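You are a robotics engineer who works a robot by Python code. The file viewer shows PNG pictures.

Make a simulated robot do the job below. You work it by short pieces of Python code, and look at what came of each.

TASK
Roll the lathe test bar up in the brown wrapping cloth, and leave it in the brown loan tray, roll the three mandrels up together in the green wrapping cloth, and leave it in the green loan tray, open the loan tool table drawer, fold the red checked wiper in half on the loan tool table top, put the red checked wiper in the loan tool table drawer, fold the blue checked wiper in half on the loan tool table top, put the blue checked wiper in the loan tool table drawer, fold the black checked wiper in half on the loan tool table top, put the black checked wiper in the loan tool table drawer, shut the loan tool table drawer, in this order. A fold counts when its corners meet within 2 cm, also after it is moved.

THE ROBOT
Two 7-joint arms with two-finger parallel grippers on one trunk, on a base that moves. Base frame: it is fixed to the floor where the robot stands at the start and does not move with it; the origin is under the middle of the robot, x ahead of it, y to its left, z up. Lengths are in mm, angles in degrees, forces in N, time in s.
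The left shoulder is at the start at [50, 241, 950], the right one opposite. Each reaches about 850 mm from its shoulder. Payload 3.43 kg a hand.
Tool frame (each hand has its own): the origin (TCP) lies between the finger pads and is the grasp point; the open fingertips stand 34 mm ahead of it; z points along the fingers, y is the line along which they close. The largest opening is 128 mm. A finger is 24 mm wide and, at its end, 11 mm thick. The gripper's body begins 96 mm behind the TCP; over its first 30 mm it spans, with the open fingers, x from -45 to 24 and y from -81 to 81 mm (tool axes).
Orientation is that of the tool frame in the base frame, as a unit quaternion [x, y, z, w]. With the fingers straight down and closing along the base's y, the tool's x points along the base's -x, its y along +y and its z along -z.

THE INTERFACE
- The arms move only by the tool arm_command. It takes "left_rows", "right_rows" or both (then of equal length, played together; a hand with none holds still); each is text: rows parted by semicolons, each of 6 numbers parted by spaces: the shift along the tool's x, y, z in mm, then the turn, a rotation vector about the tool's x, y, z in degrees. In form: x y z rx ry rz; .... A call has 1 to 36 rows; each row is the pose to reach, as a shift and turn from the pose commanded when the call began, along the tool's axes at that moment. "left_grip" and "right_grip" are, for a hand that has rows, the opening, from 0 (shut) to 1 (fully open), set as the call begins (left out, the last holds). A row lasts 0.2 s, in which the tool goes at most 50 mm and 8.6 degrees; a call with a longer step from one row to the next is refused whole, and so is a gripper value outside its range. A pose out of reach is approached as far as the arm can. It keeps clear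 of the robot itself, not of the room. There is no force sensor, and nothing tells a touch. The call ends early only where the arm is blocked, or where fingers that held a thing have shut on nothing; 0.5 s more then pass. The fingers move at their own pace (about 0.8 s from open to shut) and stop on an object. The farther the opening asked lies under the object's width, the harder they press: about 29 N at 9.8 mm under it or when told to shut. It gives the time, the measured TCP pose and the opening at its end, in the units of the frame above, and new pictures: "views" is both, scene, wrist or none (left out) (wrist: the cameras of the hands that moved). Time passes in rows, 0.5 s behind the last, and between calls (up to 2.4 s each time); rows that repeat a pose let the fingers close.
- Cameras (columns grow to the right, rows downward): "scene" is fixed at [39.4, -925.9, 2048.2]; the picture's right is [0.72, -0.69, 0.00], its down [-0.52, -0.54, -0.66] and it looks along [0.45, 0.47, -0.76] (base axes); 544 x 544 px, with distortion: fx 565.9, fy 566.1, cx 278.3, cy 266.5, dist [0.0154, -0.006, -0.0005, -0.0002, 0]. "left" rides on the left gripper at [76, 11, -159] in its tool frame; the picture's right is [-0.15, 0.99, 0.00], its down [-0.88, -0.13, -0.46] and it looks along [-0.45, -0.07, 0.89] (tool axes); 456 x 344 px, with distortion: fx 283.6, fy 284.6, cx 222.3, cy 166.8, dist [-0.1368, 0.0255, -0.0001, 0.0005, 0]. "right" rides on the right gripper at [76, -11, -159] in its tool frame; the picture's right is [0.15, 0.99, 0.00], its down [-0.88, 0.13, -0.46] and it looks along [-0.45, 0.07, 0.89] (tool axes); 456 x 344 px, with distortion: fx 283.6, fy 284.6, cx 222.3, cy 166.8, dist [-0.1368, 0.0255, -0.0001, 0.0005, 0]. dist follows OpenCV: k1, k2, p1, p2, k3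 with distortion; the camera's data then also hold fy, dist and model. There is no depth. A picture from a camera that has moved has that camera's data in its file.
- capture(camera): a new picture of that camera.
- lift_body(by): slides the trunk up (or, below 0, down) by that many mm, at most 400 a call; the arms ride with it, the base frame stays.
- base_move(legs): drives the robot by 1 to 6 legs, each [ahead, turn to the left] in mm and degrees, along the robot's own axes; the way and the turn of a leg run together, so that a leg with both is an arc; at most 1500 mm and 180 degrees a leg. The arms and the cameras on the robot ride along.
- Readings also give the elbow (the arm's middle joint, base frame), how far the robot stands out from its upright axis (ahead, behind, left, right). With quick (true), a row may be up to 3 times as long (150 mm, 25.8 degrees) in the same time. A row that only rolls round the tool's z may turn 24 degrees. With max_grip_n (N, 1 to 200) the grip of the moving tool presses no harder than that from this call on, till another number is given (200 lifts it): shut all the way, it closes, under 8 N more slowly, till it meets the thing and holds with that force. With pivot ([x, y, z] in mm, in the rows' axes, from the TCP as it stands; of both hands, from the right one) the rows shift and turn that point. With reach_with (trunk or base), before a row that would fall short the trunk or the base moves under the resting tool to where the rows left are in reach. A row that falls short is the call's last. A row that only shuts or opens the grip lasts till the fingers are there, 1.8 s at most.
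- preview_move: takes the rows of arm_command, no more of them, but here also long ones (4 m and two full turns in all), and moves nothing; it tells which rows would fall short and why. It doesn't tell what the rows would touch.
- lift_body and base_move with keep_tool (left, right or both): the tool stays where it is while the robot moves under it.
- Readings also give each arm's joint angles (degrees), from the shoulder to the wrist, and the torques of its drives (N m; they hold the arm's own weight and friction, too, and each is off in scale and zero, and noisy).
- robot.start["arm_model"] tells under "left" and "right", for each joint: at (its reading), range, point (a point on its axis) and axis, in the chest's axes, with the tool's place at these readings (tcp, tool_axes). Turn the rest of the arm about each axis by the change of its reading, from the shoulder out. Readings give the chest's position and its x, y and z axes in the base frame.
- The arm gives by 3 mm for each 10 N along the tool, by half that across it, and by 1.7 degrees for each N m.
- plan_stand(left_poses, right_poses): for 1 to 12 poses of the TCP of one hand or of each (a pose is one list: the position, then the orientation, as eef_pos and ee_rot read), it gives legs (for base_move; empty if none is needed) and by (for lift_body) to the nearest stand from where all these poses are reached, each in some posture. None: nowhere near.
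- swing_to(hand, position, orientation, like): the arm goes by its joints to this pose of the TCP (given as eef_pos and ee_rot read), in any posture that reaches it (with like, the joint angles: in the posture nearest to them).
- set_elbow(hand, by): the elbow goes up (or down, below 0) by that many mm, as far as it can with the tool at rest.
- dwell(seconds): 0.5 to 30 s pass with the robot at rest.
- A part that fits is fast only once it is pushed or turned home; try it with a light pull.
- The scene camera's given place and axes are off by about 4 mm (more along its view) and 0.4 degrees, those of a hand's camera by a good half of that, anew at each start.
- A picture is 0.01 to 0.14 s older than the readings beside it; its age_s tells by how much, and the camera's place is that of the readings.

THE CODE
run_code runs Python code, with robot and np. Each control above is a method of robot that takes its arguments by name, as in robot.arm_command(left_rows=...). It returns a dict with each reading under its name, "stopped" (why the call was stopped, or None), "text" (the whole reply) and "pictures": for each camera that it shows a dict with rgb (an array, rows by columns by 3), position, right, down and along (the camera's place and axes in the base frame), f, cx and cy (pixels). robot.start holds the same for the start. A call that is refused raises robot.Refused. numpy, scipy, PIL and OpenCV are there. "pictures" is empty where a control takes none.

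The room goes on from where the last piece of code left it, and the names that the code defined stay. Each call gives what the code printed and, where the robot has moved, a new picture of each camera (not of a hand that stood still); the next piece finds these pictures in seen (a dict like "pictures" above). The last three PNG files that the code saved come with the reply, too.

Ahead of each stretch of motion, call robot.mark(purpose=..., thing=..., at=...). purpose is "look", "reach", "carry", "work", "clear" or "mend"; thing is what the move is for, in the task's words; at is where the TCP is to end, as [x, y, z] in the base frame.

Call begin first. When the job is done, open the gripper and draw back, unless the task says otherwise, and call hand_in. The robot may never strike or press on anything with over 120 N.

Request:
begin()

```text
The code runs in /workdir/runs/start0.
time: 0.0
left_eef_pos: [332.9, 168.5, 1127.4]
left_ee_rot: [0.0, 1.0, 0.002, -0.001]
left_opening: 128.1
left_joint angles: [161.8, 25.2, -117.3, 75.6, 149.2, -115.3, 47.9]
left_joint torques: [5.88, -0.94, 3.8, -6.57, -0.01, -0.04, 0.04]
left_elbow: [149.0, 357.0, 1221.0]
right_eef_pos: [288.2, -97.5, 1148.6]
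right_ee_rot: [-0.002, 1.0, 0.001, 0.001]
right_opening: 128.1
right_joint angles: [165.1, 16.8, -113.2, 72.5, 157.5, -115.1, 56.1]
right_joint torques: [5.8, 1.0, 2.83, -5.39, -0.04, 0.04, 0.1]
right_elbow: [135.0, -313.0, 1240.0]
trunk travel left (down, up): [-121.0, 280.0]
robot x, y, heading: [-0.7, -0.7, -0.0]
stands out: [380.0, 280.0, 430.0, 390.0]
chest position: [-0.1, -0.0, 950.1]
chest axes: [[1.0, 0.0, 0.0], [0.0, 1.0, 0.0], [0.0, 0.0, 1.0]]
at 0 s; pictures: scene, right, left
```

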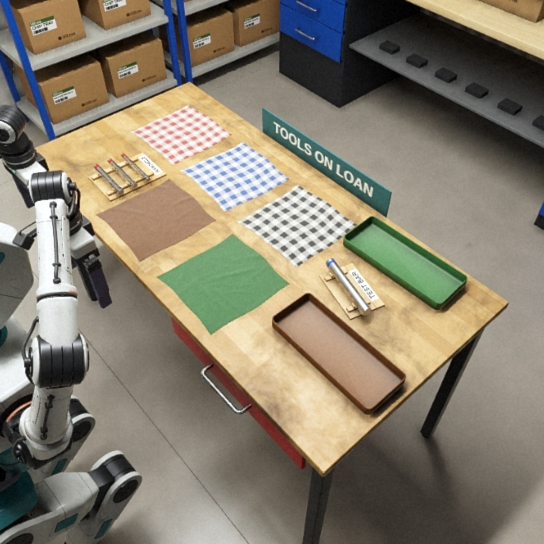

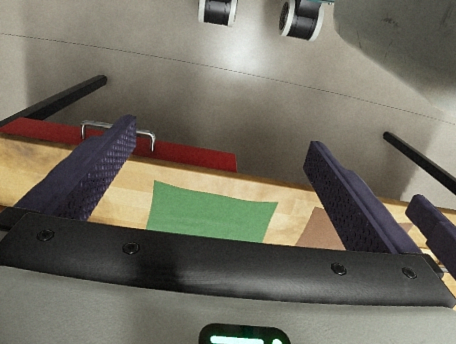

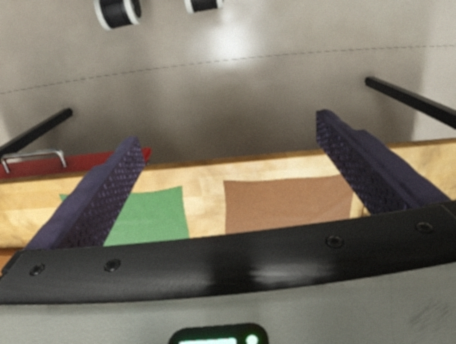

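```python
import numpy as np, cv2, json, os
from PIL import Image
print(robot.start.keys())
for k,v in robot.start.items():
    if k not in('pictures','text'): print(k,v)
for k,p in robot.start['pictures'].items():
    print(k,{a:b for a,b in p.items() if a!='rgb'})
im=robot.start['pictures']['scene']['rgb']
Image.fromarray(im).resize((1632,1632),Image.LANCZOS).save('s.png')
print(os.listdir('.'))
print([m for m in dir(robot) if not m.startswith('_')])
```

```text
dict_keys(['stopped', 'text', 'time', 'left_eef_pos', 'left_ee_rot', 'left_opening', 'left_joint angles', 'left_joint torques', 'left_elbow', 'right_eef_pos', 'right_ee_rot', 'right_opening', 'right_joint angles', 'right_joint torques', 'right_elbow', 'trunk travel left (down, up)', 'robot x, y, heading', 'stands out', 'chest position', 'chest axes', 'pictures', 'arm_model'])
stopped None
time 0.0
left_eef_pos [332.9, 168.5, 1127.4]
left_ee_rot [0.0, 1.0, 0.002, -0.001]
left_opening 128.1
left_joint angles [161.8, 25.2, -117.3, 75.6, 149.2, -115.3, 47.9]
left_joint torques [5.88, -0.94, 3.8, -6.57, -0.01, -0.04, 0.04]
left_elbow [149.0, 357.0, 1221.0]
right_eef_pos [288.2, -97.5, 1148.6]
right_ee_rot [-0.002, 1.0, 0.001, 0.001]
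right_opening 128.1
right_joint angles [165.1, 16.8, -113.2, 72.5, 157.5, -115.1, 56.1]
right_joint torques [5.8, 1.0, 2.83, -5.39, -0.04, 0.04, 0.1]
right_elbow [135.0, -313.0, 1240.0]
trunk travel left (down, up) [-121.0, 280.0]
robot x, y, heading [-0.7, -0.7, -0.0]
stands out [380.0, 280.0, 430.0, 390.0]
chest position [-0.1, -0.0, 950.1]
chest axes [[1.0, 0.0, 0.0], [0.0, 1.0, 0.0], [0.0, 0.0, 1.0]]
arm_model {'left': {'at': [161.8, 25.23, -117.3, 75.61, 149.2, -115.28, 47.94], 'range': [[-66.0, 170.0], [-23.0, 147.0], [-147.0, 147.0], [2.0, 144.0], [-164.0, 164.0], [-115.0, 115.0], [-172.0, 172.0]], 'point': [[50.0, 176.8, 0.0], [50.0, 241.2, 0.0], [76.3, 280.8, 79.9], [148.7, 357.2, 270.7], [209.6, 304.9, 327.0], [333.4, 167.6, 413.3], [333.3, 167.8, 358.3]], 'axis': [[0.0, -1.0, 0.0], [-0.95, 0.0, 0.3123], [-0.2825, -0.4262, -0.8594], [0.7832, 0.4148, -0.4632], [-0.6068, 0.6728, -0.4233], [-0.7423, -0.67, -0.0009], [0.0021, -0.0036, 1.0]], 'slides': [False, False, False, False, False, False, False], 'tcp': [332.9, 168.5, 177.3], 'tool_axes': [[-1.0, -0.0003, 0.0021], [-0.0002, 1.0, 0.0036], [-0.0021, 0.0036, -1.0]]}, 'right': {'at': [165.13, 16.76, -113.24, 72.48, 157.53, -115.07, 56.09], 'range': [[-66.0, 170.0], [-23.0, 147.0], [-147.0, 147.0], [2.0, 144.0], [-164.0, 164.0], [-115.0, 115.0], [-172.0, 172.0]], 'point': [[50.0, -176.7, 0.0], [50.0, -241.1, 0.0], [72.9, -268.0, 86.1], [135.2, -312.9, 290.0], [185.4, -251.5, 347.6], [287.9, -98.0, 434.6], [288.0, -97.9, 379.6]], 'axis': [[0.0, -1.0, 0.0], [0.9665, 0.0, -0.2566], [0.2457, -0.2883, 0.9255], [-0.8589, 0.3779, 0.3458], [0.5025, 0.7523, 0.4261], [0.8315, -0.5555, 0.0], [0.0014, 0.0022, -1.0]], 'slides': [False, False, False, False, False, False, False], 'tcp': [288.2, -97.5, 198.6], 'tool_axes': [[-1.0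, -0.0029, -0.0014], [-0.0029, 1.0, 0.0022], [0.0014, 0.0022, -1.0]]}}
scene {'position': array([  39.4, -925.9, 2048.2]), 'right': array([ 0.721, -0.693,  0.   ]), 'down': array([-0.5232, -0.5443, -0.6557]), 'along': array([ 0.4544,  0.4727, -0.755 ]), 'f': 565.9, 'cx': 278.3, 'cy': 266.5, 'fy': 566.1, 'dist': array([ 0.0154, -0.006 , -0.0005, -0.0002,  0.    ]), 'model': 'radial', 'age_s': 0.074}
right {'position': array([ 211.7, -109.2, 1307.3]), 'right': array([-0.1492,  0.9888,  0.003 ]), 'down': array([0.879 , 0.1313, 0.4583]), 'along': array([ 0.4528,  0.071 , -0.8888]), 'f': 283.6, 'cx': 222.3, 'cy': 166.8, 'fy': 284.6, 'dist': array([-1.368e-01,  2.550e-02, -1.000e-04,  5.000e-04,  0.000e+00]), 'model': 'radial', 'age_s': 0.066}
left {'position': array([ 256.5,  178.5, 1287.2]), 'right': array([0.1463, 0.9893, 0.0046]), 'down': array([ 0.8811, -0.1324,  0.4541]), 'along': array([ 0.4497, -0.0624, -0.8909]), 'f': 283.6, 'cx': 222.3, 'cy': 166.8, 'fy': 284.6, 'dist': array([-1.368e-01,  2.550e-02, -1.000e-04,  5.000e-04,  0.000e+00]), 'model': 'radial', 'age_s': 0.087}
['now.json', '.link', '.new', '.mark', 's.png', '.shown', 'printed.txt', 'pics']
['Refused', 'start']
at 0 s; pictures: s.png
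```

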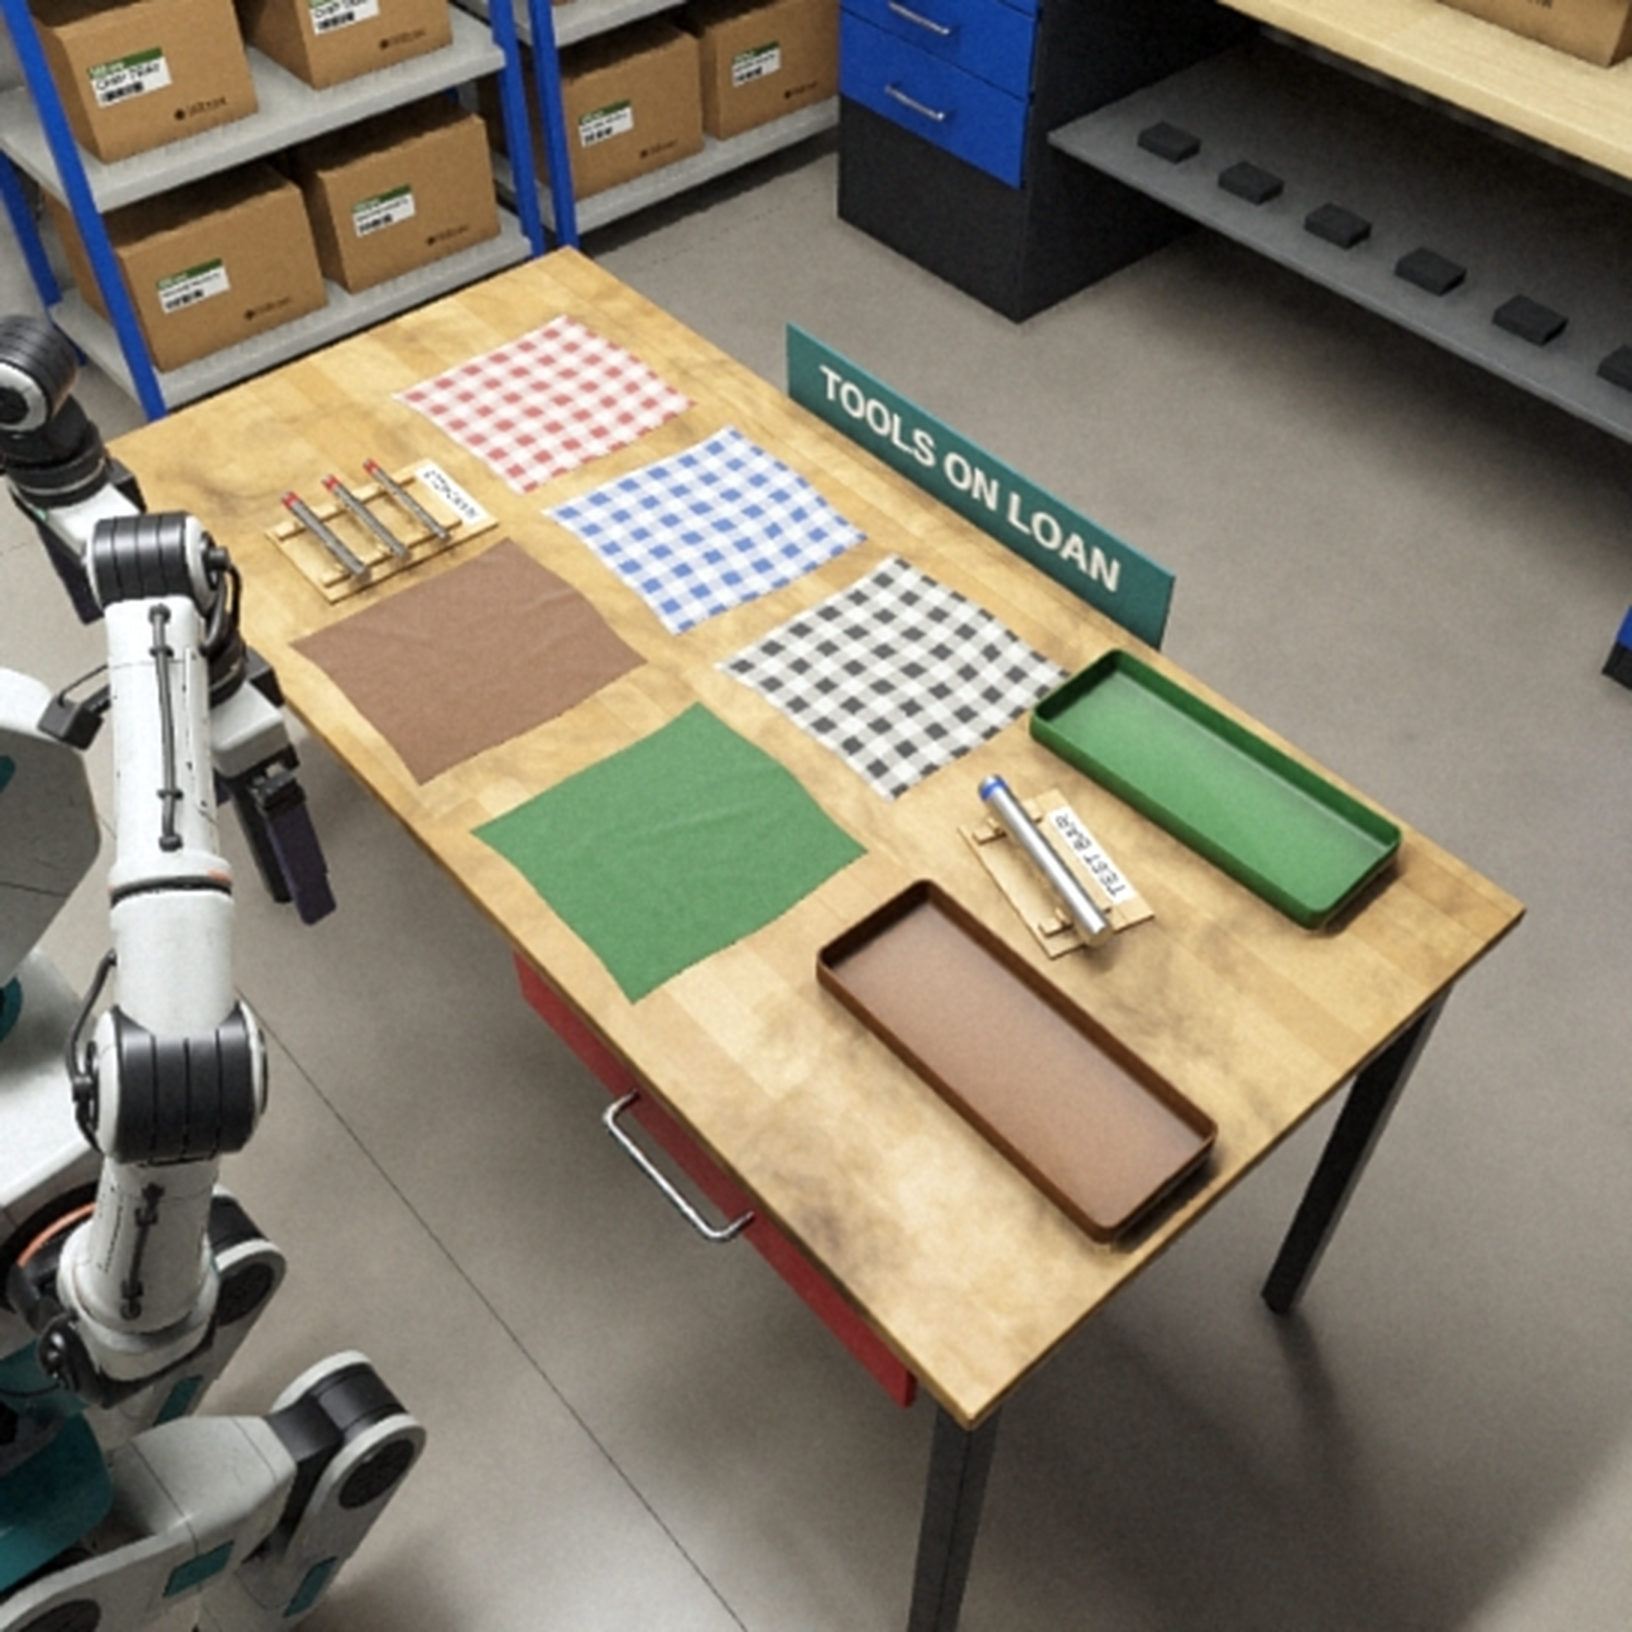

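```python
from scipy.spatial.transform import Rotation as Rot, Slerp
def Kof(p): return np.array([[p['f'],0,p['cx']],[0,p.get('fy',p['f']),p['cy']],[0,0,1.]])
def Rof(p): return np.array([p['right'],p['down'],p['along']],float)
def ray(p,uv):
    q=cv2.undistortPointsIter(np.array([[uv]],float),Kof(p),np.array(p['dist'],float),None,None,(3,100,1e-9))[0,0]
    d=Rof(p).T@np.array([q[0],q[1],1]); return d/np.linalg.norm(d)
def onz(p,uv,z):
    d=ray(p,uv); o=np.array(p['position'],float); return o+d*(z-o[2])/d[2]
def proj(p,X):
    X=np.atleast_2d(np.array(X,float)); c=(X-p['position'])@Rof(p).T
    return cv2.projectPoints(c,np.zeros(3),np.zeros(3),Kof(p),np.array(p['dist'],float))[0][:,0]
def tri(*obs):
    A=np.zeros((3,3));b=np.zeros(3)
    for p,uv in obs:
        d=ray(p,uv);M=np.eye(3)-np.outer(d,d);A+=M;b+=M@p['position']
    X=np.linalg.solve(A,b)
    return X,[np.round(proj(p,X)[0]-uv,1) for p,uv in obs]
def crop(p,box,s,name,grid=10):
    im=p['rgb'] if isinstance(p,dict) else p
    x0,y0,x1,y1=box
    c=np.array(Image.fromarray(im[y0:y1,x0:x1]).resize(((x1-x0)*s,(y1-y0)*s),Image.BICUBIC)).copy()
    if grid:
        for x in range((x0//grid+1)*grid,x1,grid):
            X=int((x-x0+.5)*s); cv2.line(c,(X,0),(X,8),(255,255,0),1); cv2.putText(c,str(x),(X-12,20),0,0.35,(255,255,0),1)
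        for y in range((y0//grid+1)*grid,y1,grid):
            Y=int((y-y0+.5)*s); cv2.line(c,(0,Y),(8,Y),(255,255,0),1); cv2.putText(c,str(y),(10,Y+4),0,0.35,(255,255,0),1)
    Image.fromarray(c).save(name)
P0=robot.start['pictures']
crop(P0['right'],(0,80,456,270),3,'a.png',20)
crop(P0['left'],(0,80,456,270),3,'b.png',20)
np.set_printoptions(suppress=True,precision=1,linewidth=160)
```

```text
at 0 s; pictures: a.png, b.png
```

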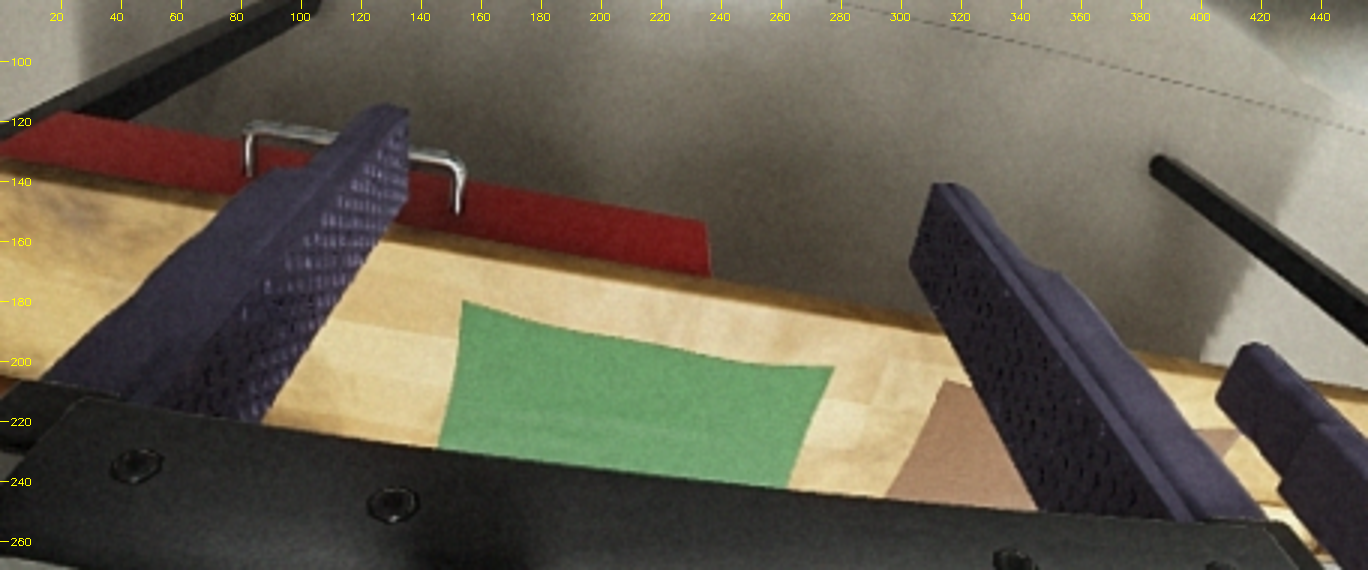

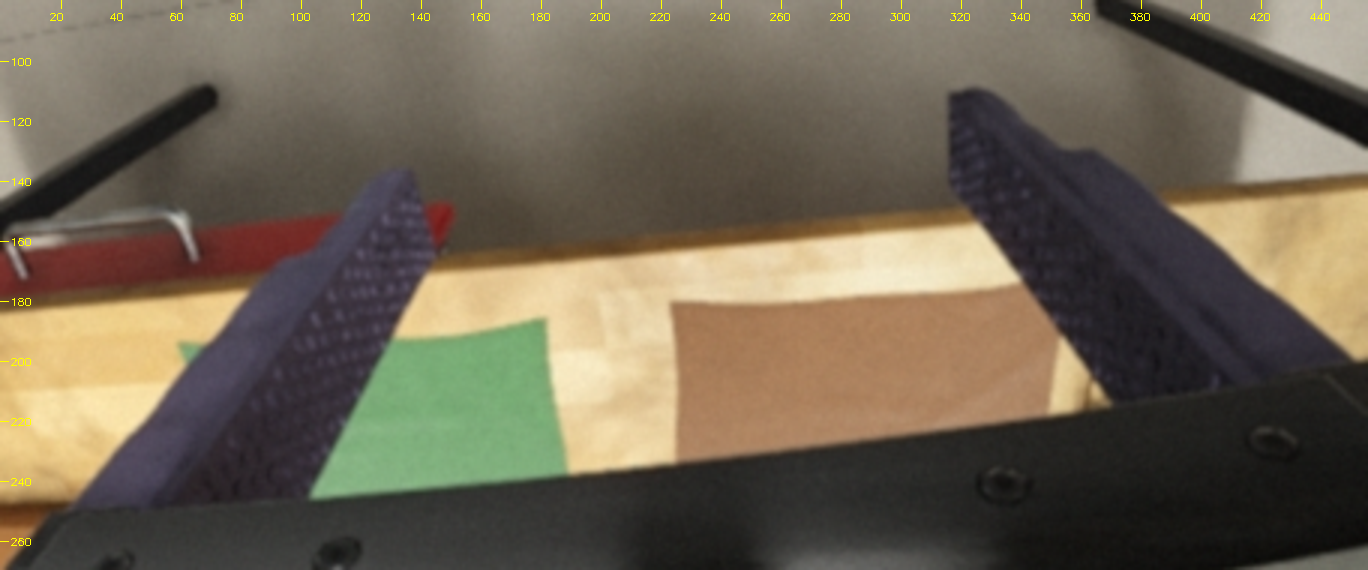

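```python
S,Rr,Ll=P0['scene'],P0['right'],P0['left']
for s,r,l in [((210.5,334.2),(153.8,179.5),(58.8,193.2)),((156.2,276.2),(277.5,201.8),(181.5,185.5)),((138.8,261.5),(314.5,206.2),(222.8,179.8))]:
    print(tri((S,s),(Rr,r),(Ll,l)), tri((Rr,r),(Ll,l))[0], tri((S,s),(Rr,r))[0])
# handle roots
print(tri((S,(635/3-.5,1096/3-.5)),(Rr,(458/3-.5,80+212/3-.5)),(Ll,(196/3-.5,80+260/3-.5))))
print(tri((S,(750/3-.5,1216/3-.5)),(Rr,(249/3-.5,80+175/3-.5)),(Ll,(25/3-.5,80+276/3-.5))))
print(tri((S,(608/3-.5,1118/3-.5)),(Rr,(458/3-.5,80+160/3-.5)),(Ll,(180/3-.5,80+216/3-.5))))
print(tri((S,(722/3-.5,1238/3-.5)),(Rr,(252/3-.5,80+127/3-.5))))
print('drawer bottom left',tri((S,(523/3-.5,995/3-.5)),(Rr,(706/3-.5,80+221/3-.5)),(Ll,(453/3-.5,80+204/3-.5))))
print('drawer bottom right',tri((S,(905/3-.5,1406/3-.5)),(Rr,(62/3-.5,80+111/3-.5))))
```

```text
(array([ 501.3, -198.5,  816.9]), [array([ 2.5, -2.9]), array([ 1.8, -3.6]), array([-2. , -0.9])]) [ 511.  -202.5  809.7] [ 495.9 -201.6  825.2]
(array([515.6,  58.8, 820.5]), [array([ 2.7, -2.7]), array([ 2.5, -2.9]), array([-2.5, -1.8])]) [528.8  59.2 808.7] [501.7  43.7 843. ]
(array([513. , 138.6, 822.7]), [array([ 2.9, -3.2]), array([ 2.5, -3.4]), array([-2.7, -2.1])]) [527.3 141.7 810.8] [494.1 114.1 854.5]
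(array([ 478.1, -222.6,  727.1]), [array([ 3.8, -4.3]), array([ 1.4, -4.3]), array([-1.8, -2. ])])
(array([ 471.5, -382.3,  726. ]), [array([ 3.4, -3.7]), array([ 1.7, -4. ]), array([-1.8, -1.1])])
(array([ 442.9, -223.9,  723. ]), [array([ 3.1, -2.6]), array([ 1.9, -2.4]), array([-1.9, -1.8])])
(array([ 435. , -381.4,  727. ]), [array([ 1.8, -2.3]), array([-0.1, -3.3])])
drawer bottom left (array([487. , -29.6, 669.1]), [array([ 3.2, -2.8]), array([ 2. , -2.7]), array([-1.8, -1.8])])
drawer bottom right (array([ 462.4, -574.6,  671.5]), [array([ 2.1, -2.9]), array([-0.1, -3.4])])
at 0 s; pictures: none, as the robot has not moved
```

```python
def topview(p,z,x0,x1,y0,y1,res=1.0,name=None,grid=50,img=None):
    # picture: up = +x, left = +y
    H=int((x1-x0)/res);W=int((y1-y0)/res)
    xs=x1-(np.arange(H)+.5)*res; ys=y1-(np.arange(W)+.5)*res
    X,Y=np.meshgrid(xs,ys,indexing='ij')
    pts=np.stack([X.ravel(),Y.ravel(),np.full(X.size,z)],1)
    c=(pts-p['position'])@Rof(p).T
    xn=c[:,0]/c[:,2];yn=c[:,1]/c[:,2];r2=xn*xn+yn*yn
    k1,k2,p1,p2,k3=p['dist']
    f=1+k1*r2+k2*r2*r2
    u=p['f']*(xn*f+2*p1*xn*yn+p2*(r2+2*xn*xn))+p['cx'];v=p['fy']*(yn*f+p1*(r2+2*yn*yn)+2*p2*xn*yn)+p['cy']
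    bad=(c[:,2]<=0)|(r2>2.0);u[bad]=-10;v[bad]=-10
    out=cv2.remap(p['rgb'] if img is None else img,u.reshape(H,W).astype('f4'),v.reshape(H,W).astype('f4'),cv2.INTER_CUBIC)
    if name:
        o=out.copy()
        if grid:
            ov=o.copy()
            for x in range(int(np.ceil(x0/grid))*grid,int(x1)+1,grid):
                r=int((x1-x)/res);cv2.line(ov,(0,r),(W,r),(0,255,255),1)
            for y in range(int(np.ceil(y0/grid))*grid,int(y1)+1,grid):
                cc=int((y1-y)/res);cv2.line(ov,(cc,0),(cc,H),(0,255,255),1)
            o=cv2.addWeighted(o,.75,ov,.25,0)
            for x in range(int(np.ceil(x0/grid))*grid,int(x1)+1,grid):
                r=int((x1-x)/res);cv2.putText(o,str(x),(2,r-2),0,0.4,(255,255,0),1)
            for y in range(int(np.ceil(y0/grid))*grid,int(y1)+1,grid):
                cc=int((y1-y)/res);cv2.putText(o,str(y),(cc+2,12),0,0.4,(255,255,0),1)
        Image.fromarray(o).save(name)
    return out
topview(S,818,350,1250,-800,850,1.0,'t.png');
```

```text
at 0 s; pictures: t.png
```

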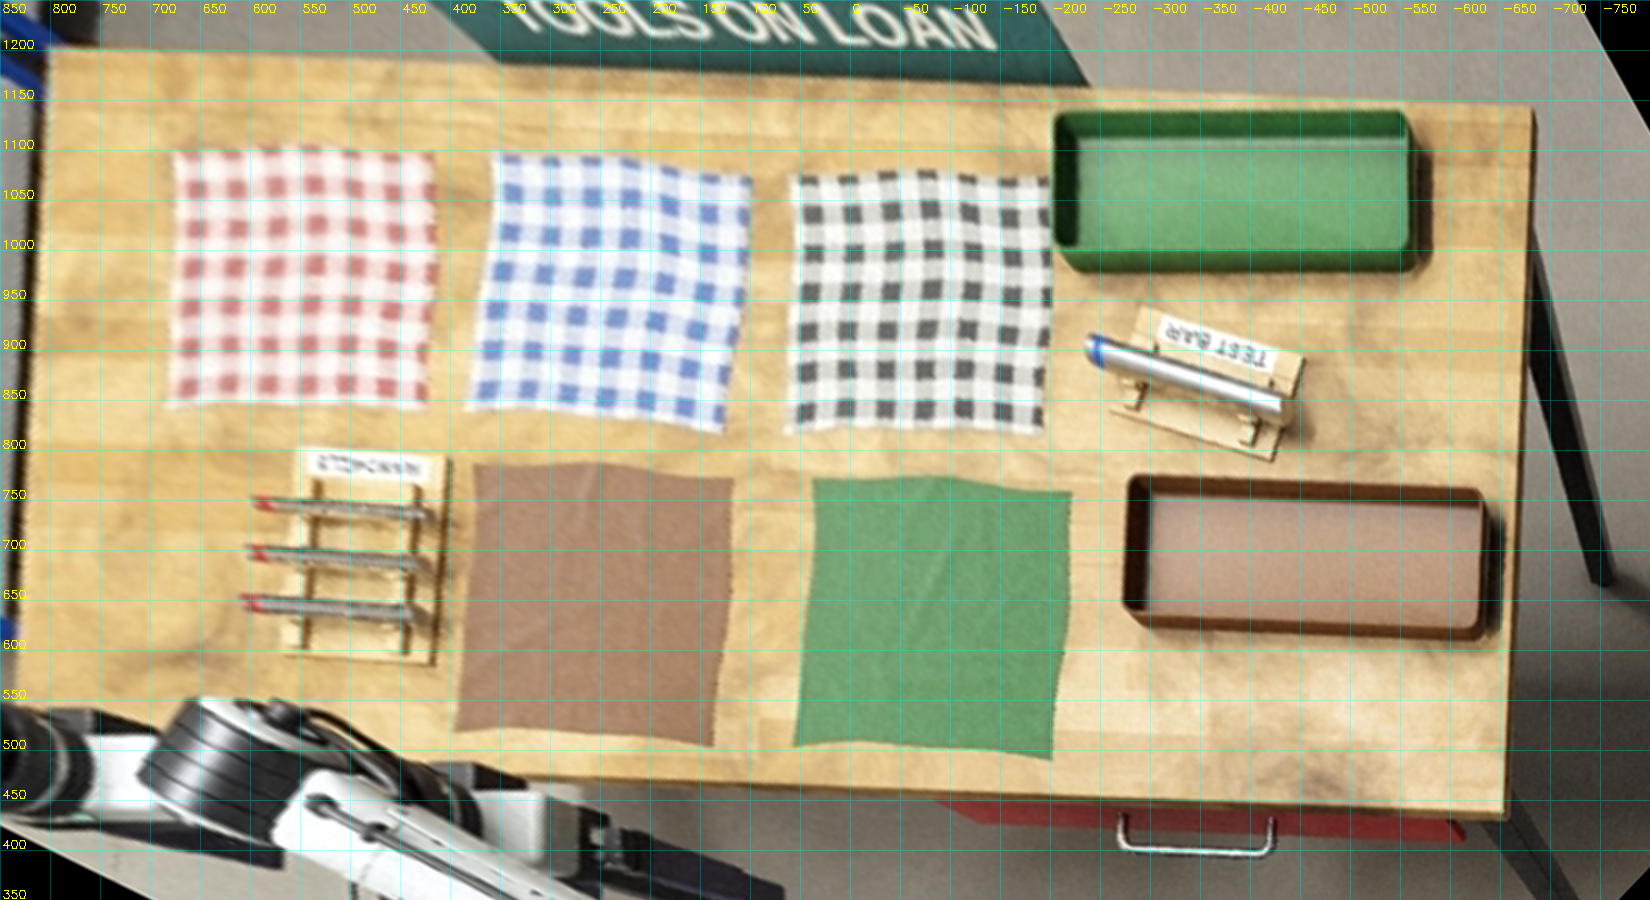

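```python
from scipy.optimize import least_squares
AM=robot.start['arm_model']
def fk(hand,q,full=False):
    m=AM[hand]; R=np.eye(3); t=np.zeros(3); pts=[]
    for i in range(7):
        a=np.array(m['axis'][i],float);a/=np.linalg.norm(a);p=np.array(m['point'][i],float)
        pts.append(R@p+t)
        Ri=Rot.from_rotvec(a*np.radians(q[i]-m['at'][i])).as_matrix()
        t=R@(p-Ri@p)+t; R=R@Ri
    P=R@np.array(m['tcp'])+t; T=R@np.array(m['tool_axes']).T
    return (P,T,np.array(pts)) if full else (P,T)
for h in('left','right'):
    for q in([0,0,0,0,0,0,0],[0,0,0,90,0,0,0],[0,0,0,90,0,45,0],[30,30,0,90,0,0,0]):
        P,T,pts=fk(h,q,True);print(h,q,P,'x',T[:,0],'y',T[:,1],'z',T[:,2],'elb',pts[3],'wr',pts[5])
for uv in[(218,12),(302,22)]: print(onz(Rr,uv,60))
for uv in[(118,12),(203,3)]: print(onz(Ll,uv,60))
print(tri((Rr,(218,22)),(Ll,(120,25))))
```

```text
left [0, 0, 0, 0, 0, 0, 0] [  49.9  241.1 -846. ] x [-1. -0. -0.] y [-0.  1. -0.] z [ 0. -0. -1.] elb [  70.   241.1 -310. ] wr [  49.9  241.1 -610. ]
left [0, 0, 0, 90, 0, 0, 0] [ 606.   241.3 -330. ] x [ 0. -0. -1.] y [ 0.  1. -0.] z [ 1. -0.  0.] elb [  70.   241.1 -310. ] wr [ 370.   241.2 -330.1]
left [0, 0, 0, 90, 0, 45, 0] [ 536.8  241.2 -163.2] x [ 0.7 -0.  -0.7] y [0. 1. 0.] z [ 0.7 -0.   0.7] elb [  70.   241.1 -310. ] wr [ 370.   241.2 -330.1]
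left [30, 30, 0, 90, 0, 0, 0] [674.4 406.3  30.5] x [ 0.4  0.5 -0.7] y [-0.2  0.9  0.4] z [ 0.9 -0.   0.5] elb [ 201.5  396.1 -222.5] wr [470.  406.2 -87.6]
right [0, 0, 0, 0, 0, 0, 0] [  50.1 -241.1 -846. ] x [-1. -0. -0.] y [-0.  1.  0.] z [ 0.  0. -1.] elb [  70.  -241.2 -310. ] wr [  50.1 -241.1 -610. ]
right [0, 0, 0, 90, 0, 0, 0] [ 606.  -241.2 -329.9] x [ 0.  0. -1.] y [-0.  1.  0.] z [1. 0. 0.] elb [  70.  -241.2 -310. ] wr [ 370.  -241.1 -329.9]
right [0, 0, 0, 90, 0, 45, 0] [ 536.9 -241.2 -163. ] x [ 0.7  0.  -0.7] y [0. 1. 0.] z [ 0.7 -0.   0.7] elb [  70.  -241.2 -310. ] wr [ 370.  -241.1 -329.9]
right [30, 30, 0, 90, 0, 0, 0] [ 674.4 -406.1   30.6] x [ 0.4 -0.5 -0.7] y [ 0.2  0.9 -0.4] z [0.9 0.  0.5] elb [ 201.6 -396.2 -222.5] wr [ 470.  -406.1  -87.4]
[ 164.5 -130.1   60. ]
[145.2 212.7  60. ]
[ 131.2 -218.1   60. ]
[158.7 122.4  60. ]
(array([ 202.3, -120.4,  374.1]), [array([ 0.2, -0.7]), array([0. , 0.7])])
at 0 s; pictures: none, as the robot has not moved
```

```python
def pose_of(r,h): return np.array(r[h+'_eef_pos'],float),Rot.from_quat(r[h+'_ee_rot'])
def finger_pts(r,h):
    p,R=pose_of(r,h); o=r[h+'_opening']/2
    L=[[sx*12,sy*(o+t),34] for sy in(-1,1) for sx,t in((-1,0),(1,0),(1,11),(-1,11))]
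    return p+R.apply(L)
def overlay(p,box,s,pts,name,rad=2):
    x0,y0,x1,y1=box
    c=np.array(Image.fromarray(p['rgb'][y0:y1,x0:x1]).resize(((x1-x0)*s,(y1-y0)*s),Image.BICUBIC)).copy()
    for u,v in proj(p,pts):
        cv2.circle(c,(int((u-x0+.5)*s),int((v-y0+.5)*s)),rad,(255,0,0),-1)
    if name: Image.fromarray(c).save(name)
    return c
r0=robot.start
a=overlay(S,(60,240,130,320),10,finger_pts(r0,'right'),None)
b=overlay(Rr,(100,100,170,180),10,finger_pts(r0,'right'),None)
c=overlay(Rr,(280,120,350,200),10,finger_pts(r0,'right'),None)
Image.fromarray(np.hstack([a,b,c])).save('a.png')
crop(S,(305,245,400,330),12,'b.png')
crop(S,(80,140,175,210),12,'c.png')
```

```text
at 0 s; pictures: b.png, c.png
```

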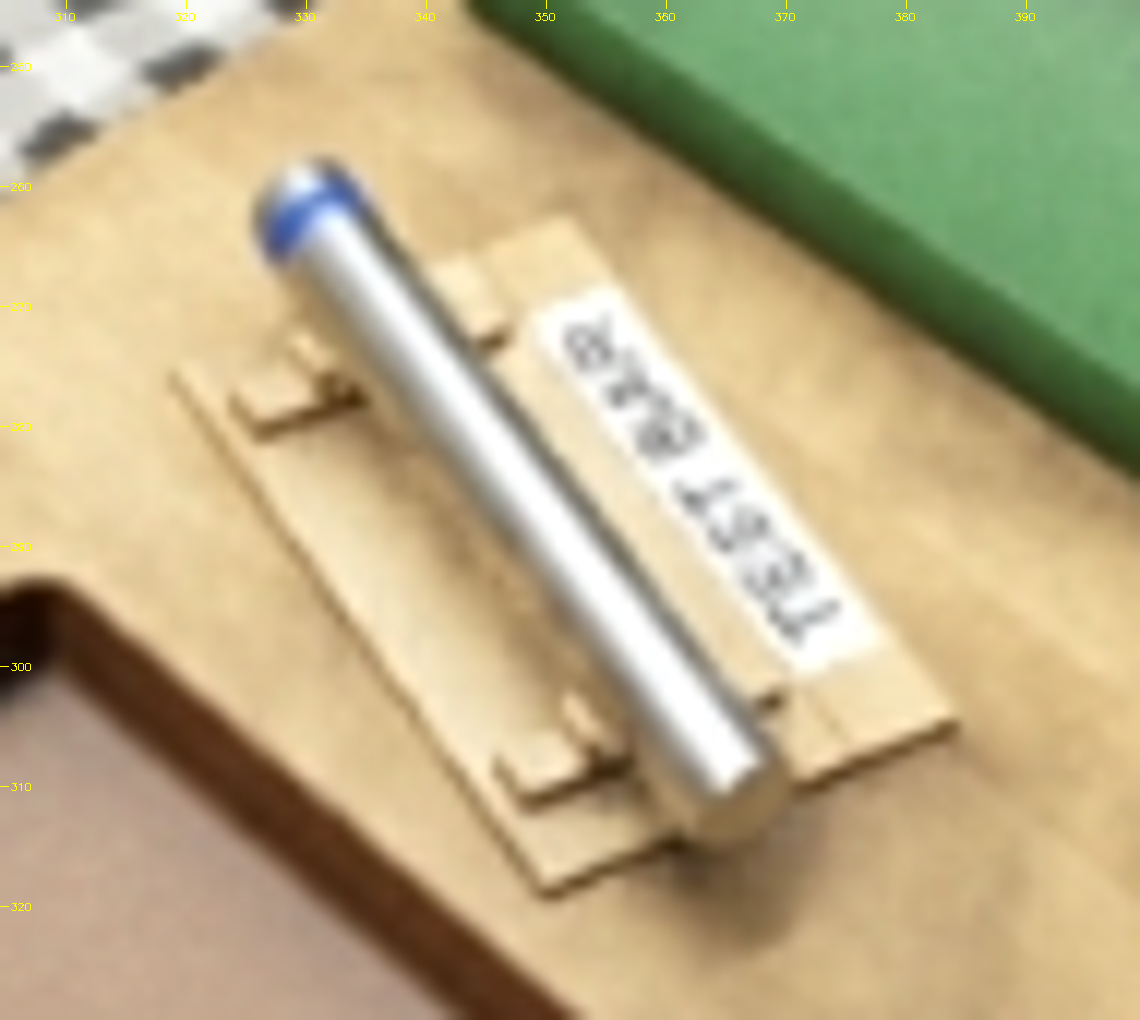

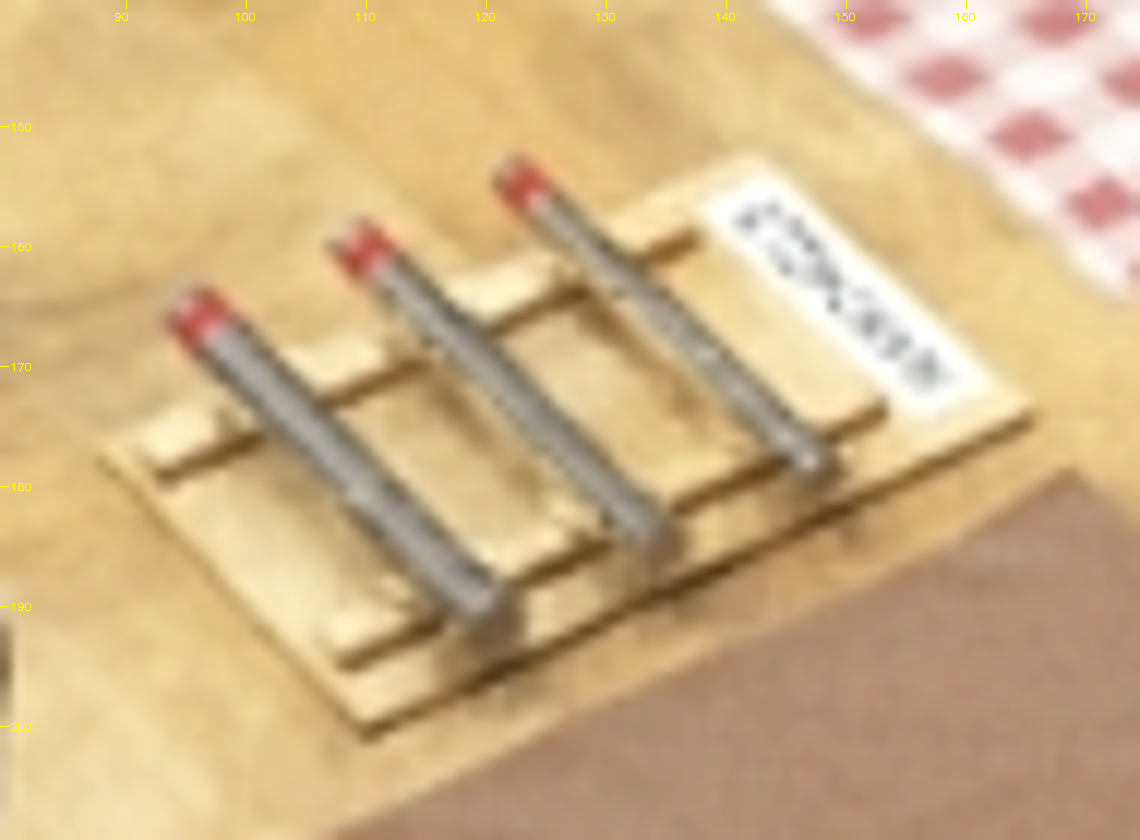

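View /workdir/runs/start0/a.png

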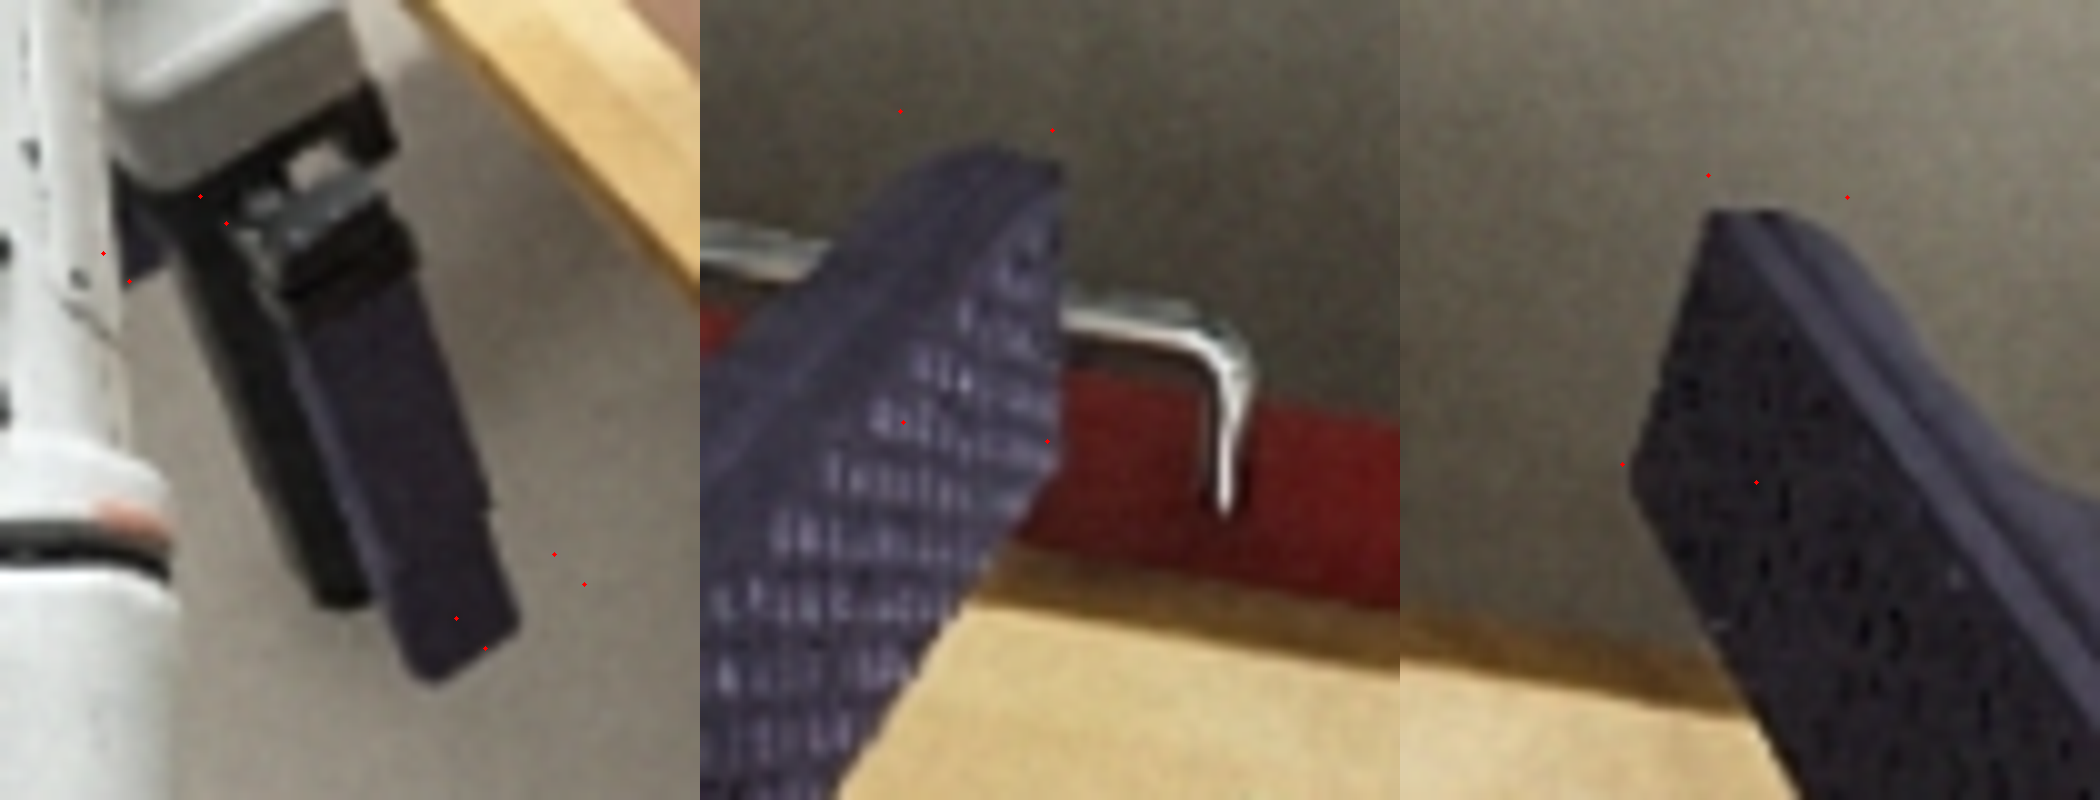

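```python
b=overlay(Ll,(100,120,170,200),10,finger_pts(r0,'left'),None)
c=overlay(Ll,(290,90,360,170),10,finger_pts(r0,'left'),None)
Image.fromarray(np.hstack([b,c])).save('l1.png')
```

```text
at 0 s; pictures: l1.png
```

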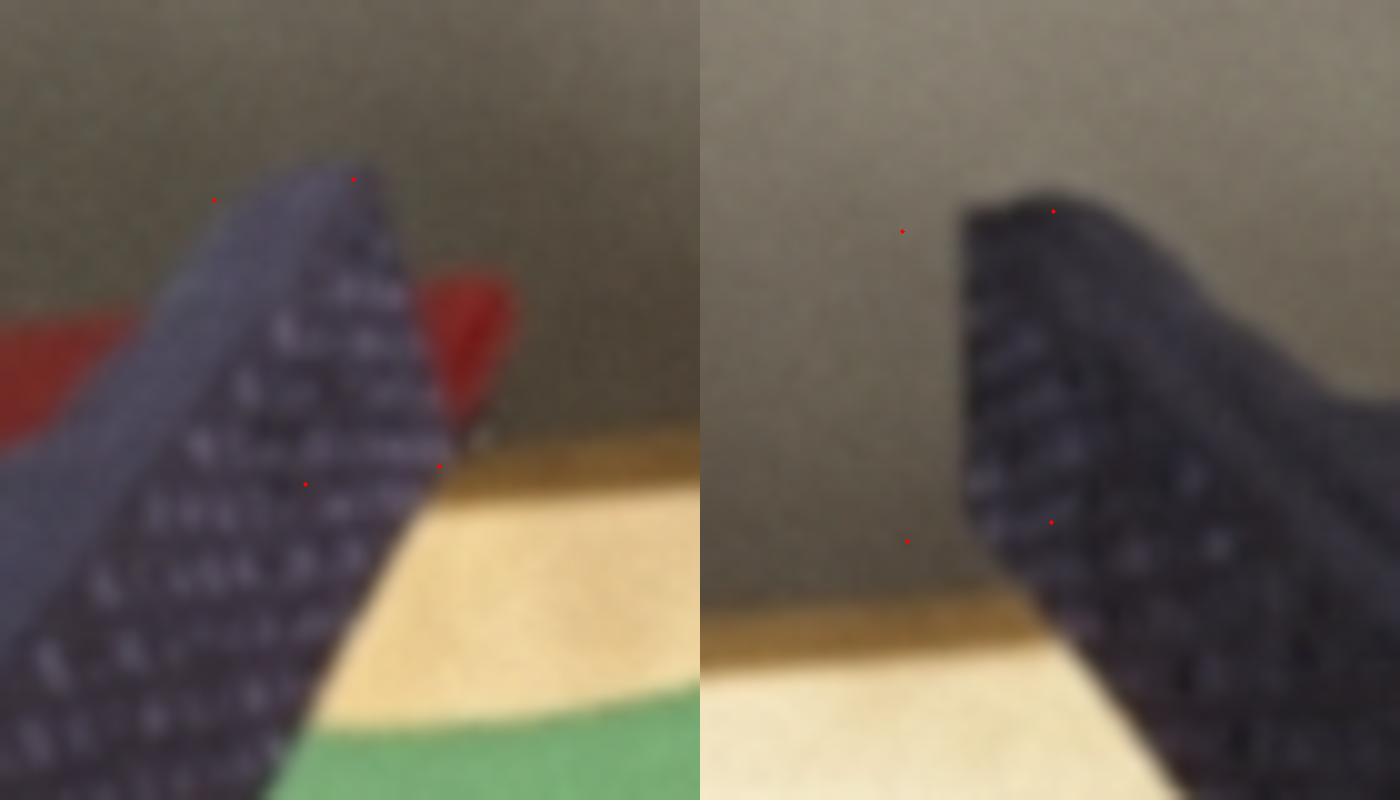

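```python
CAL={'scene':np.zeros(6),'left':np.zeros(6),'right':np.zeros(6)}   # shift (cam axes, mm), rotvec (deg)
def adj(p,c,drift=None):
    q=dict(p);R=Rof(p);u,_,vt=np.linalg.svd(R);R=u@vt
    pos=np.array(p['position'],float)+R.T@c[:3]
    R2=Rot.from_rotvec(np.radians(c[3:6])).as_matrix().T@R
    if drift is not None:   # odometry frame -> world
        D=Rot.from_euler('z',drift[2],degrees=True).as_matrix(); piv=np.array([650,0,0.])
        pos=D@(pos-piv)+piv+[drift[0],drift[1],0]; R2=R2@D.T
    q['position']=pos;q['right'],q['down'],q['along']=R2;return q
def C(p,cam): return adj(p,CAL[cam])
OBS=[]   # (cam, pic, stand, name or 3d point, uv, sigma)
def ob(cam,p,st,name,uv,sig=0.7): OBS.append((cam,{k:v for k,v in p.items() if k!='rgb'},st,name,np.array(uv,float),sig))
def toolpt(r,h,l): p,R=pose_of(r,h);return p+R.apply(l)
for l,uv in(([12,-64,34],(135.8,115.5)),([-12,-64,34],(135.5,145.8)),([12,64,34],(310.5,140.8)),([-12,64,34],(302.5,168.0))): ob('right',Rr,0,toolpt(r0,'right',l),uv,0.8)
for l,uv in(([12,-64,34],(136.7,135.5)),([-12,-64,34],(145.3,164.5)),([12,64,34],(315.8,110.3)),([-12,64,34],(316.1,141.5))): ob('left',Ll,0,toolpt(r0,'left',l),uv,0.8)
for l,uv in(([12,-64,34],(100,305.5)),([12,-73,34],(103.0,308.3)),([-12,-73,34],(111.5,302.5))): ob('scene',S,0,toolpt(r0,'right',l),uv,1.2)
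for n,s,r,l in [('T_gNR',(210.5,334.2),(153.8,179.5),(58.8,193.2)),('T_gNL',(156.2,276.2),(277.5,201.8),(181.5,185.5)),('T_bNR',(138.8,261.5),(314.5,206.2),(222.8,179.8)),
  ('h1',(635/3-.5,1096/3-.5),(458/3-.5,80+212/3-.5),(196/3-.5,80+260/3-.5)),('h2',(750/3-.5,1216/3-.5),(249/3-.5,80+175/3-.5),(25/3-.5,80+276/3-.5)),
  ('dBL',(523/3-.5,995/3-.5),(706/3-.5,80+221/3-.5),(453/3-.5,80+204/3-.5))]:
    ob('scene',S,0,n,s);ob('right',Rr,0,n,r);ob('left',Ll,0,n,l)
ob('scene',S,0,'dBR',(905/3-.5,1406/3-.5));ob('right',Rr,0,'dBR',(62/3-.5,80+111/3-.5))
DRIFT={};PTS={};ZT=818.
def BA(verbose=True,zprior=None):
    global ZT
    names=sorted({o[3] for o in OBS if isinstance(o[3],str)}); sts=sorted({o[2] for o in OBS}-{0})
    X0=[]
    for n in names:
        if n in PTS: X0.append(PTS[n]);continue
        oo=[(C(o[1],o[0]),o[4]) for o in OBS if isinstance(o[3],str) and o[3]==n]
        X0.append(tri(*oo)[0] if len(oo)>1 else onz(oo[0][0],oo[0][1],ZT))
    cams=['scene','left','right']
    x0=np.concatenate([CAL[c] for c in cams]+[[ZT]]+[DRIFT.get(s,np.zeros(3)) for s in sts]+X0)
    def un(x):
        cal={c:x[6*i:6*i+6] for i,c in enumerate(cams)};k=19
        dr={s:x[k+3*i:k+3*i+3] for i,s in enumerate(sts)};k+=3*len(sts)
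        return cal,x[18],dr,{n:x[k+3*i:k+3*i+3] for i,n in enumerate(names)}
    def res(x,det=False):
        cal,zt,dr,P=un(x);r=[];D=[]
        for cam,p,st,n,uv,sig in OBS:
            if isinstance(n,str): X=P[n];q=adj(p,cal[cam],dr.get(st) if cam!='scene' else None)
            else:
                X=n;q=adj(p,cal[cam])
                if cam=='scene' and st in dr:
                    d=dr[st];piv=np.array([650,0,0.]);X=Rot.from_euler('z',d[2],degrees=True).apply(X-piv)+piv+[d[0],d[1],0]
            e=proj(q,X)[0]-uv;r+=list(e/sig);D.append((cam,st,n if isinstance(n,str) else 'tool',np.round(e,1)))
        r+=list(cal['scene']/[4,4,7,.4,.4,.4])
        for c in('left','right'): r+=list(cal[c]/[2.2,2.2,3.5,.25,.25,.25])
        for s in sts: r+=list(dr[s]/[10,10,1.0])
        for n in names:
            if n.startswith('T_'): r.append((P[n][2]-zt)/1.0)
        if zprior is not None: r.append((zt-zprior)/0.5)
        return D if det else np.array(r)
    s=least_squares(res,x0,loss='soft_l1',f_scale=2.)
    cal,ZT,dr,P=un(s.x);CAL.update(cal);DRIFT.update(dr);PTS.update(P)
    if verbose:
        with np.printoptions(precision=2):
            print('cal',cal,'\nZT',round(ZT,1),'drift',dr)
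        print({n:np.round(v,1).tolist() for n,v in P.items()})
        print('big resid',[d for d in res(s.x,True) if np.abs(d[3]).max()>1.2])
BA()
Sc=C(S,'scene')
topview(Sc,ZT,350,1250,-800,850,1.0,'t.png');
```

```text
cal {'scene': array([-0.46, -3.14,  0.83,  0.28,  0.52, -0.06]), 'left': array([-1.34,  0.74,  4.35, -0.08, -0.38, -0.1 ]), 'right': array([-1.34, -1.57, -0.63,  0.1 ,  0.2 , -0.  ])} 
ZT 817.6 drift {}
{'T_bNR': [521.6, 138.1, 817.9], 'T_gNL': [522.8, 57.2, 817.6], 'T_gNR': [506.9, -200.8, 817.3], 'dBL': [493.0, -32.0, 669.4], 'dBR': [470.9, -576.4, 667.8], 'h1': [484.2, -224.7, 727.7], 'h2': [477.0, -384.7, 726.8]}
big resid []
at 0 s; pictures: t.png
```

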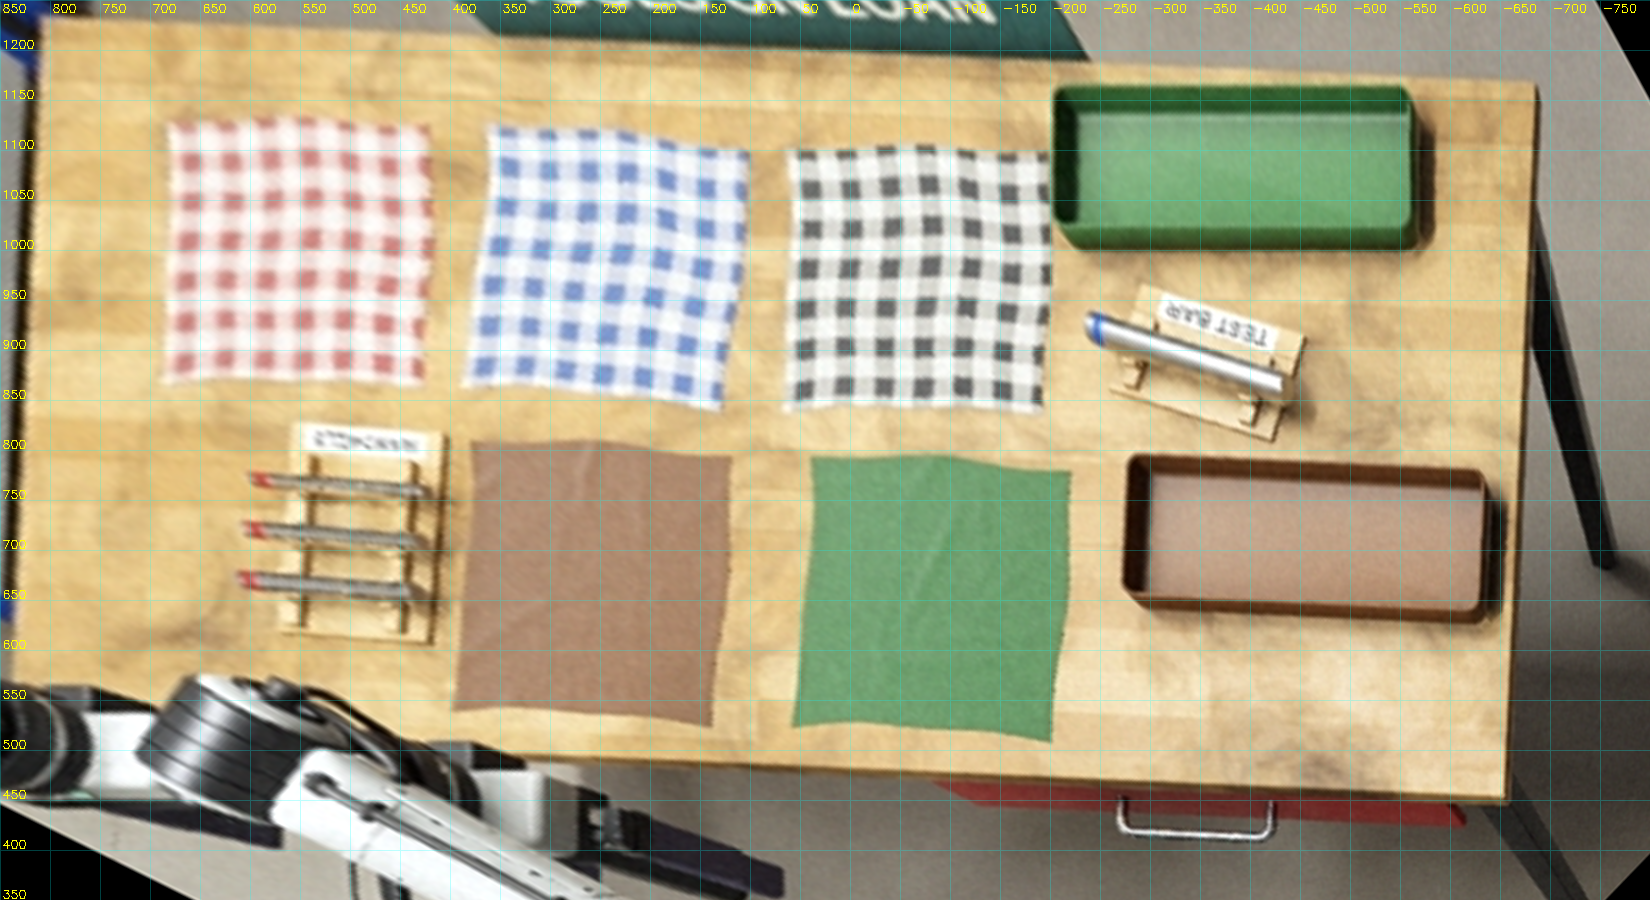

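```python
Rc,Lc=C(Rr,'right'),C(Ll,'left')
print(tri((Sc,(118,470)),(Rc,(218,14)),(Lc,(118,14))))
print(tri((Sc,(80,415)),(Rc,(302,22)),(Lc,(203,0))))
crop(S,(0,200,180,544),4,'r1.png',20)
a=np.array(Image.fromarray(Rr['rgb'][0:110,150:456]).resize((1224,440),Image.BICUBIC));Image.fromarray(a).save('r2.png')
for z in(845,855,865): print(z,onz(Sc,(330.3,262.3),z),onz(Sc,(365.3,309.8),z))
def quat(yaw,fwd=0,side=0):
    # fingers down with closing along y, turned by yaw; then leaned so that the fingers point ahead (+x) by fwd and to the left by side
    R=Rot.from_euler('z',yaw,degrees=True)*Rot.from_quat([0,1,0,0])
    return Rot.from_euler('x',side,degrees=True)*Rot.from_euler('y',-fwd,degrees=True)*R
print(quat(0,30).apply([0,0,1]),quat(0,0,30).apply([0,0,1]))
print(robot.plan_stand(right_poses=[[870,-350,875]+list(quat(73).as_quat()),[625,265,870]+list(quat(87).as_quat()),[785,255,870]+list(quat(87).as_quat()),[700,-465,870]+list(quat(87).as_quat())]))
```

```text
(array([ 172.1, -124.6,  370.8]), [array([ 1.4, -1.2]), array([-0.2, -2.2]), array([0.6, 0.3])])
(array([171.7, 131.3, 347.1]), [array([-4. ,  0.5]), array([-3.7,  4.5]), array([ 0.5, -1.8])])
845 [ 901.9 -263.2  845. ] [ 844.  -441.7  845. ]
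855 [ 894.8 -268.7  855. ] [ 837.4 -445.7  855. ]
865 [ 887.6 -274.2  865. ] [ 830.7 -449.7  865. ]
[ 0.5  0.  -0.9] [ 0.   0.5 -0.9]
{'stopped': None, 'text': 'legs: [[225.0, 0.0], [0.0, 60.0]]\nby: 100.0', 'legs': [[225.0, 0.0], [0.0, 60.0]], 'by': 100.0, 'pictures': {}}
at 0 s; pictures: scene, r1.png, r2.png
```

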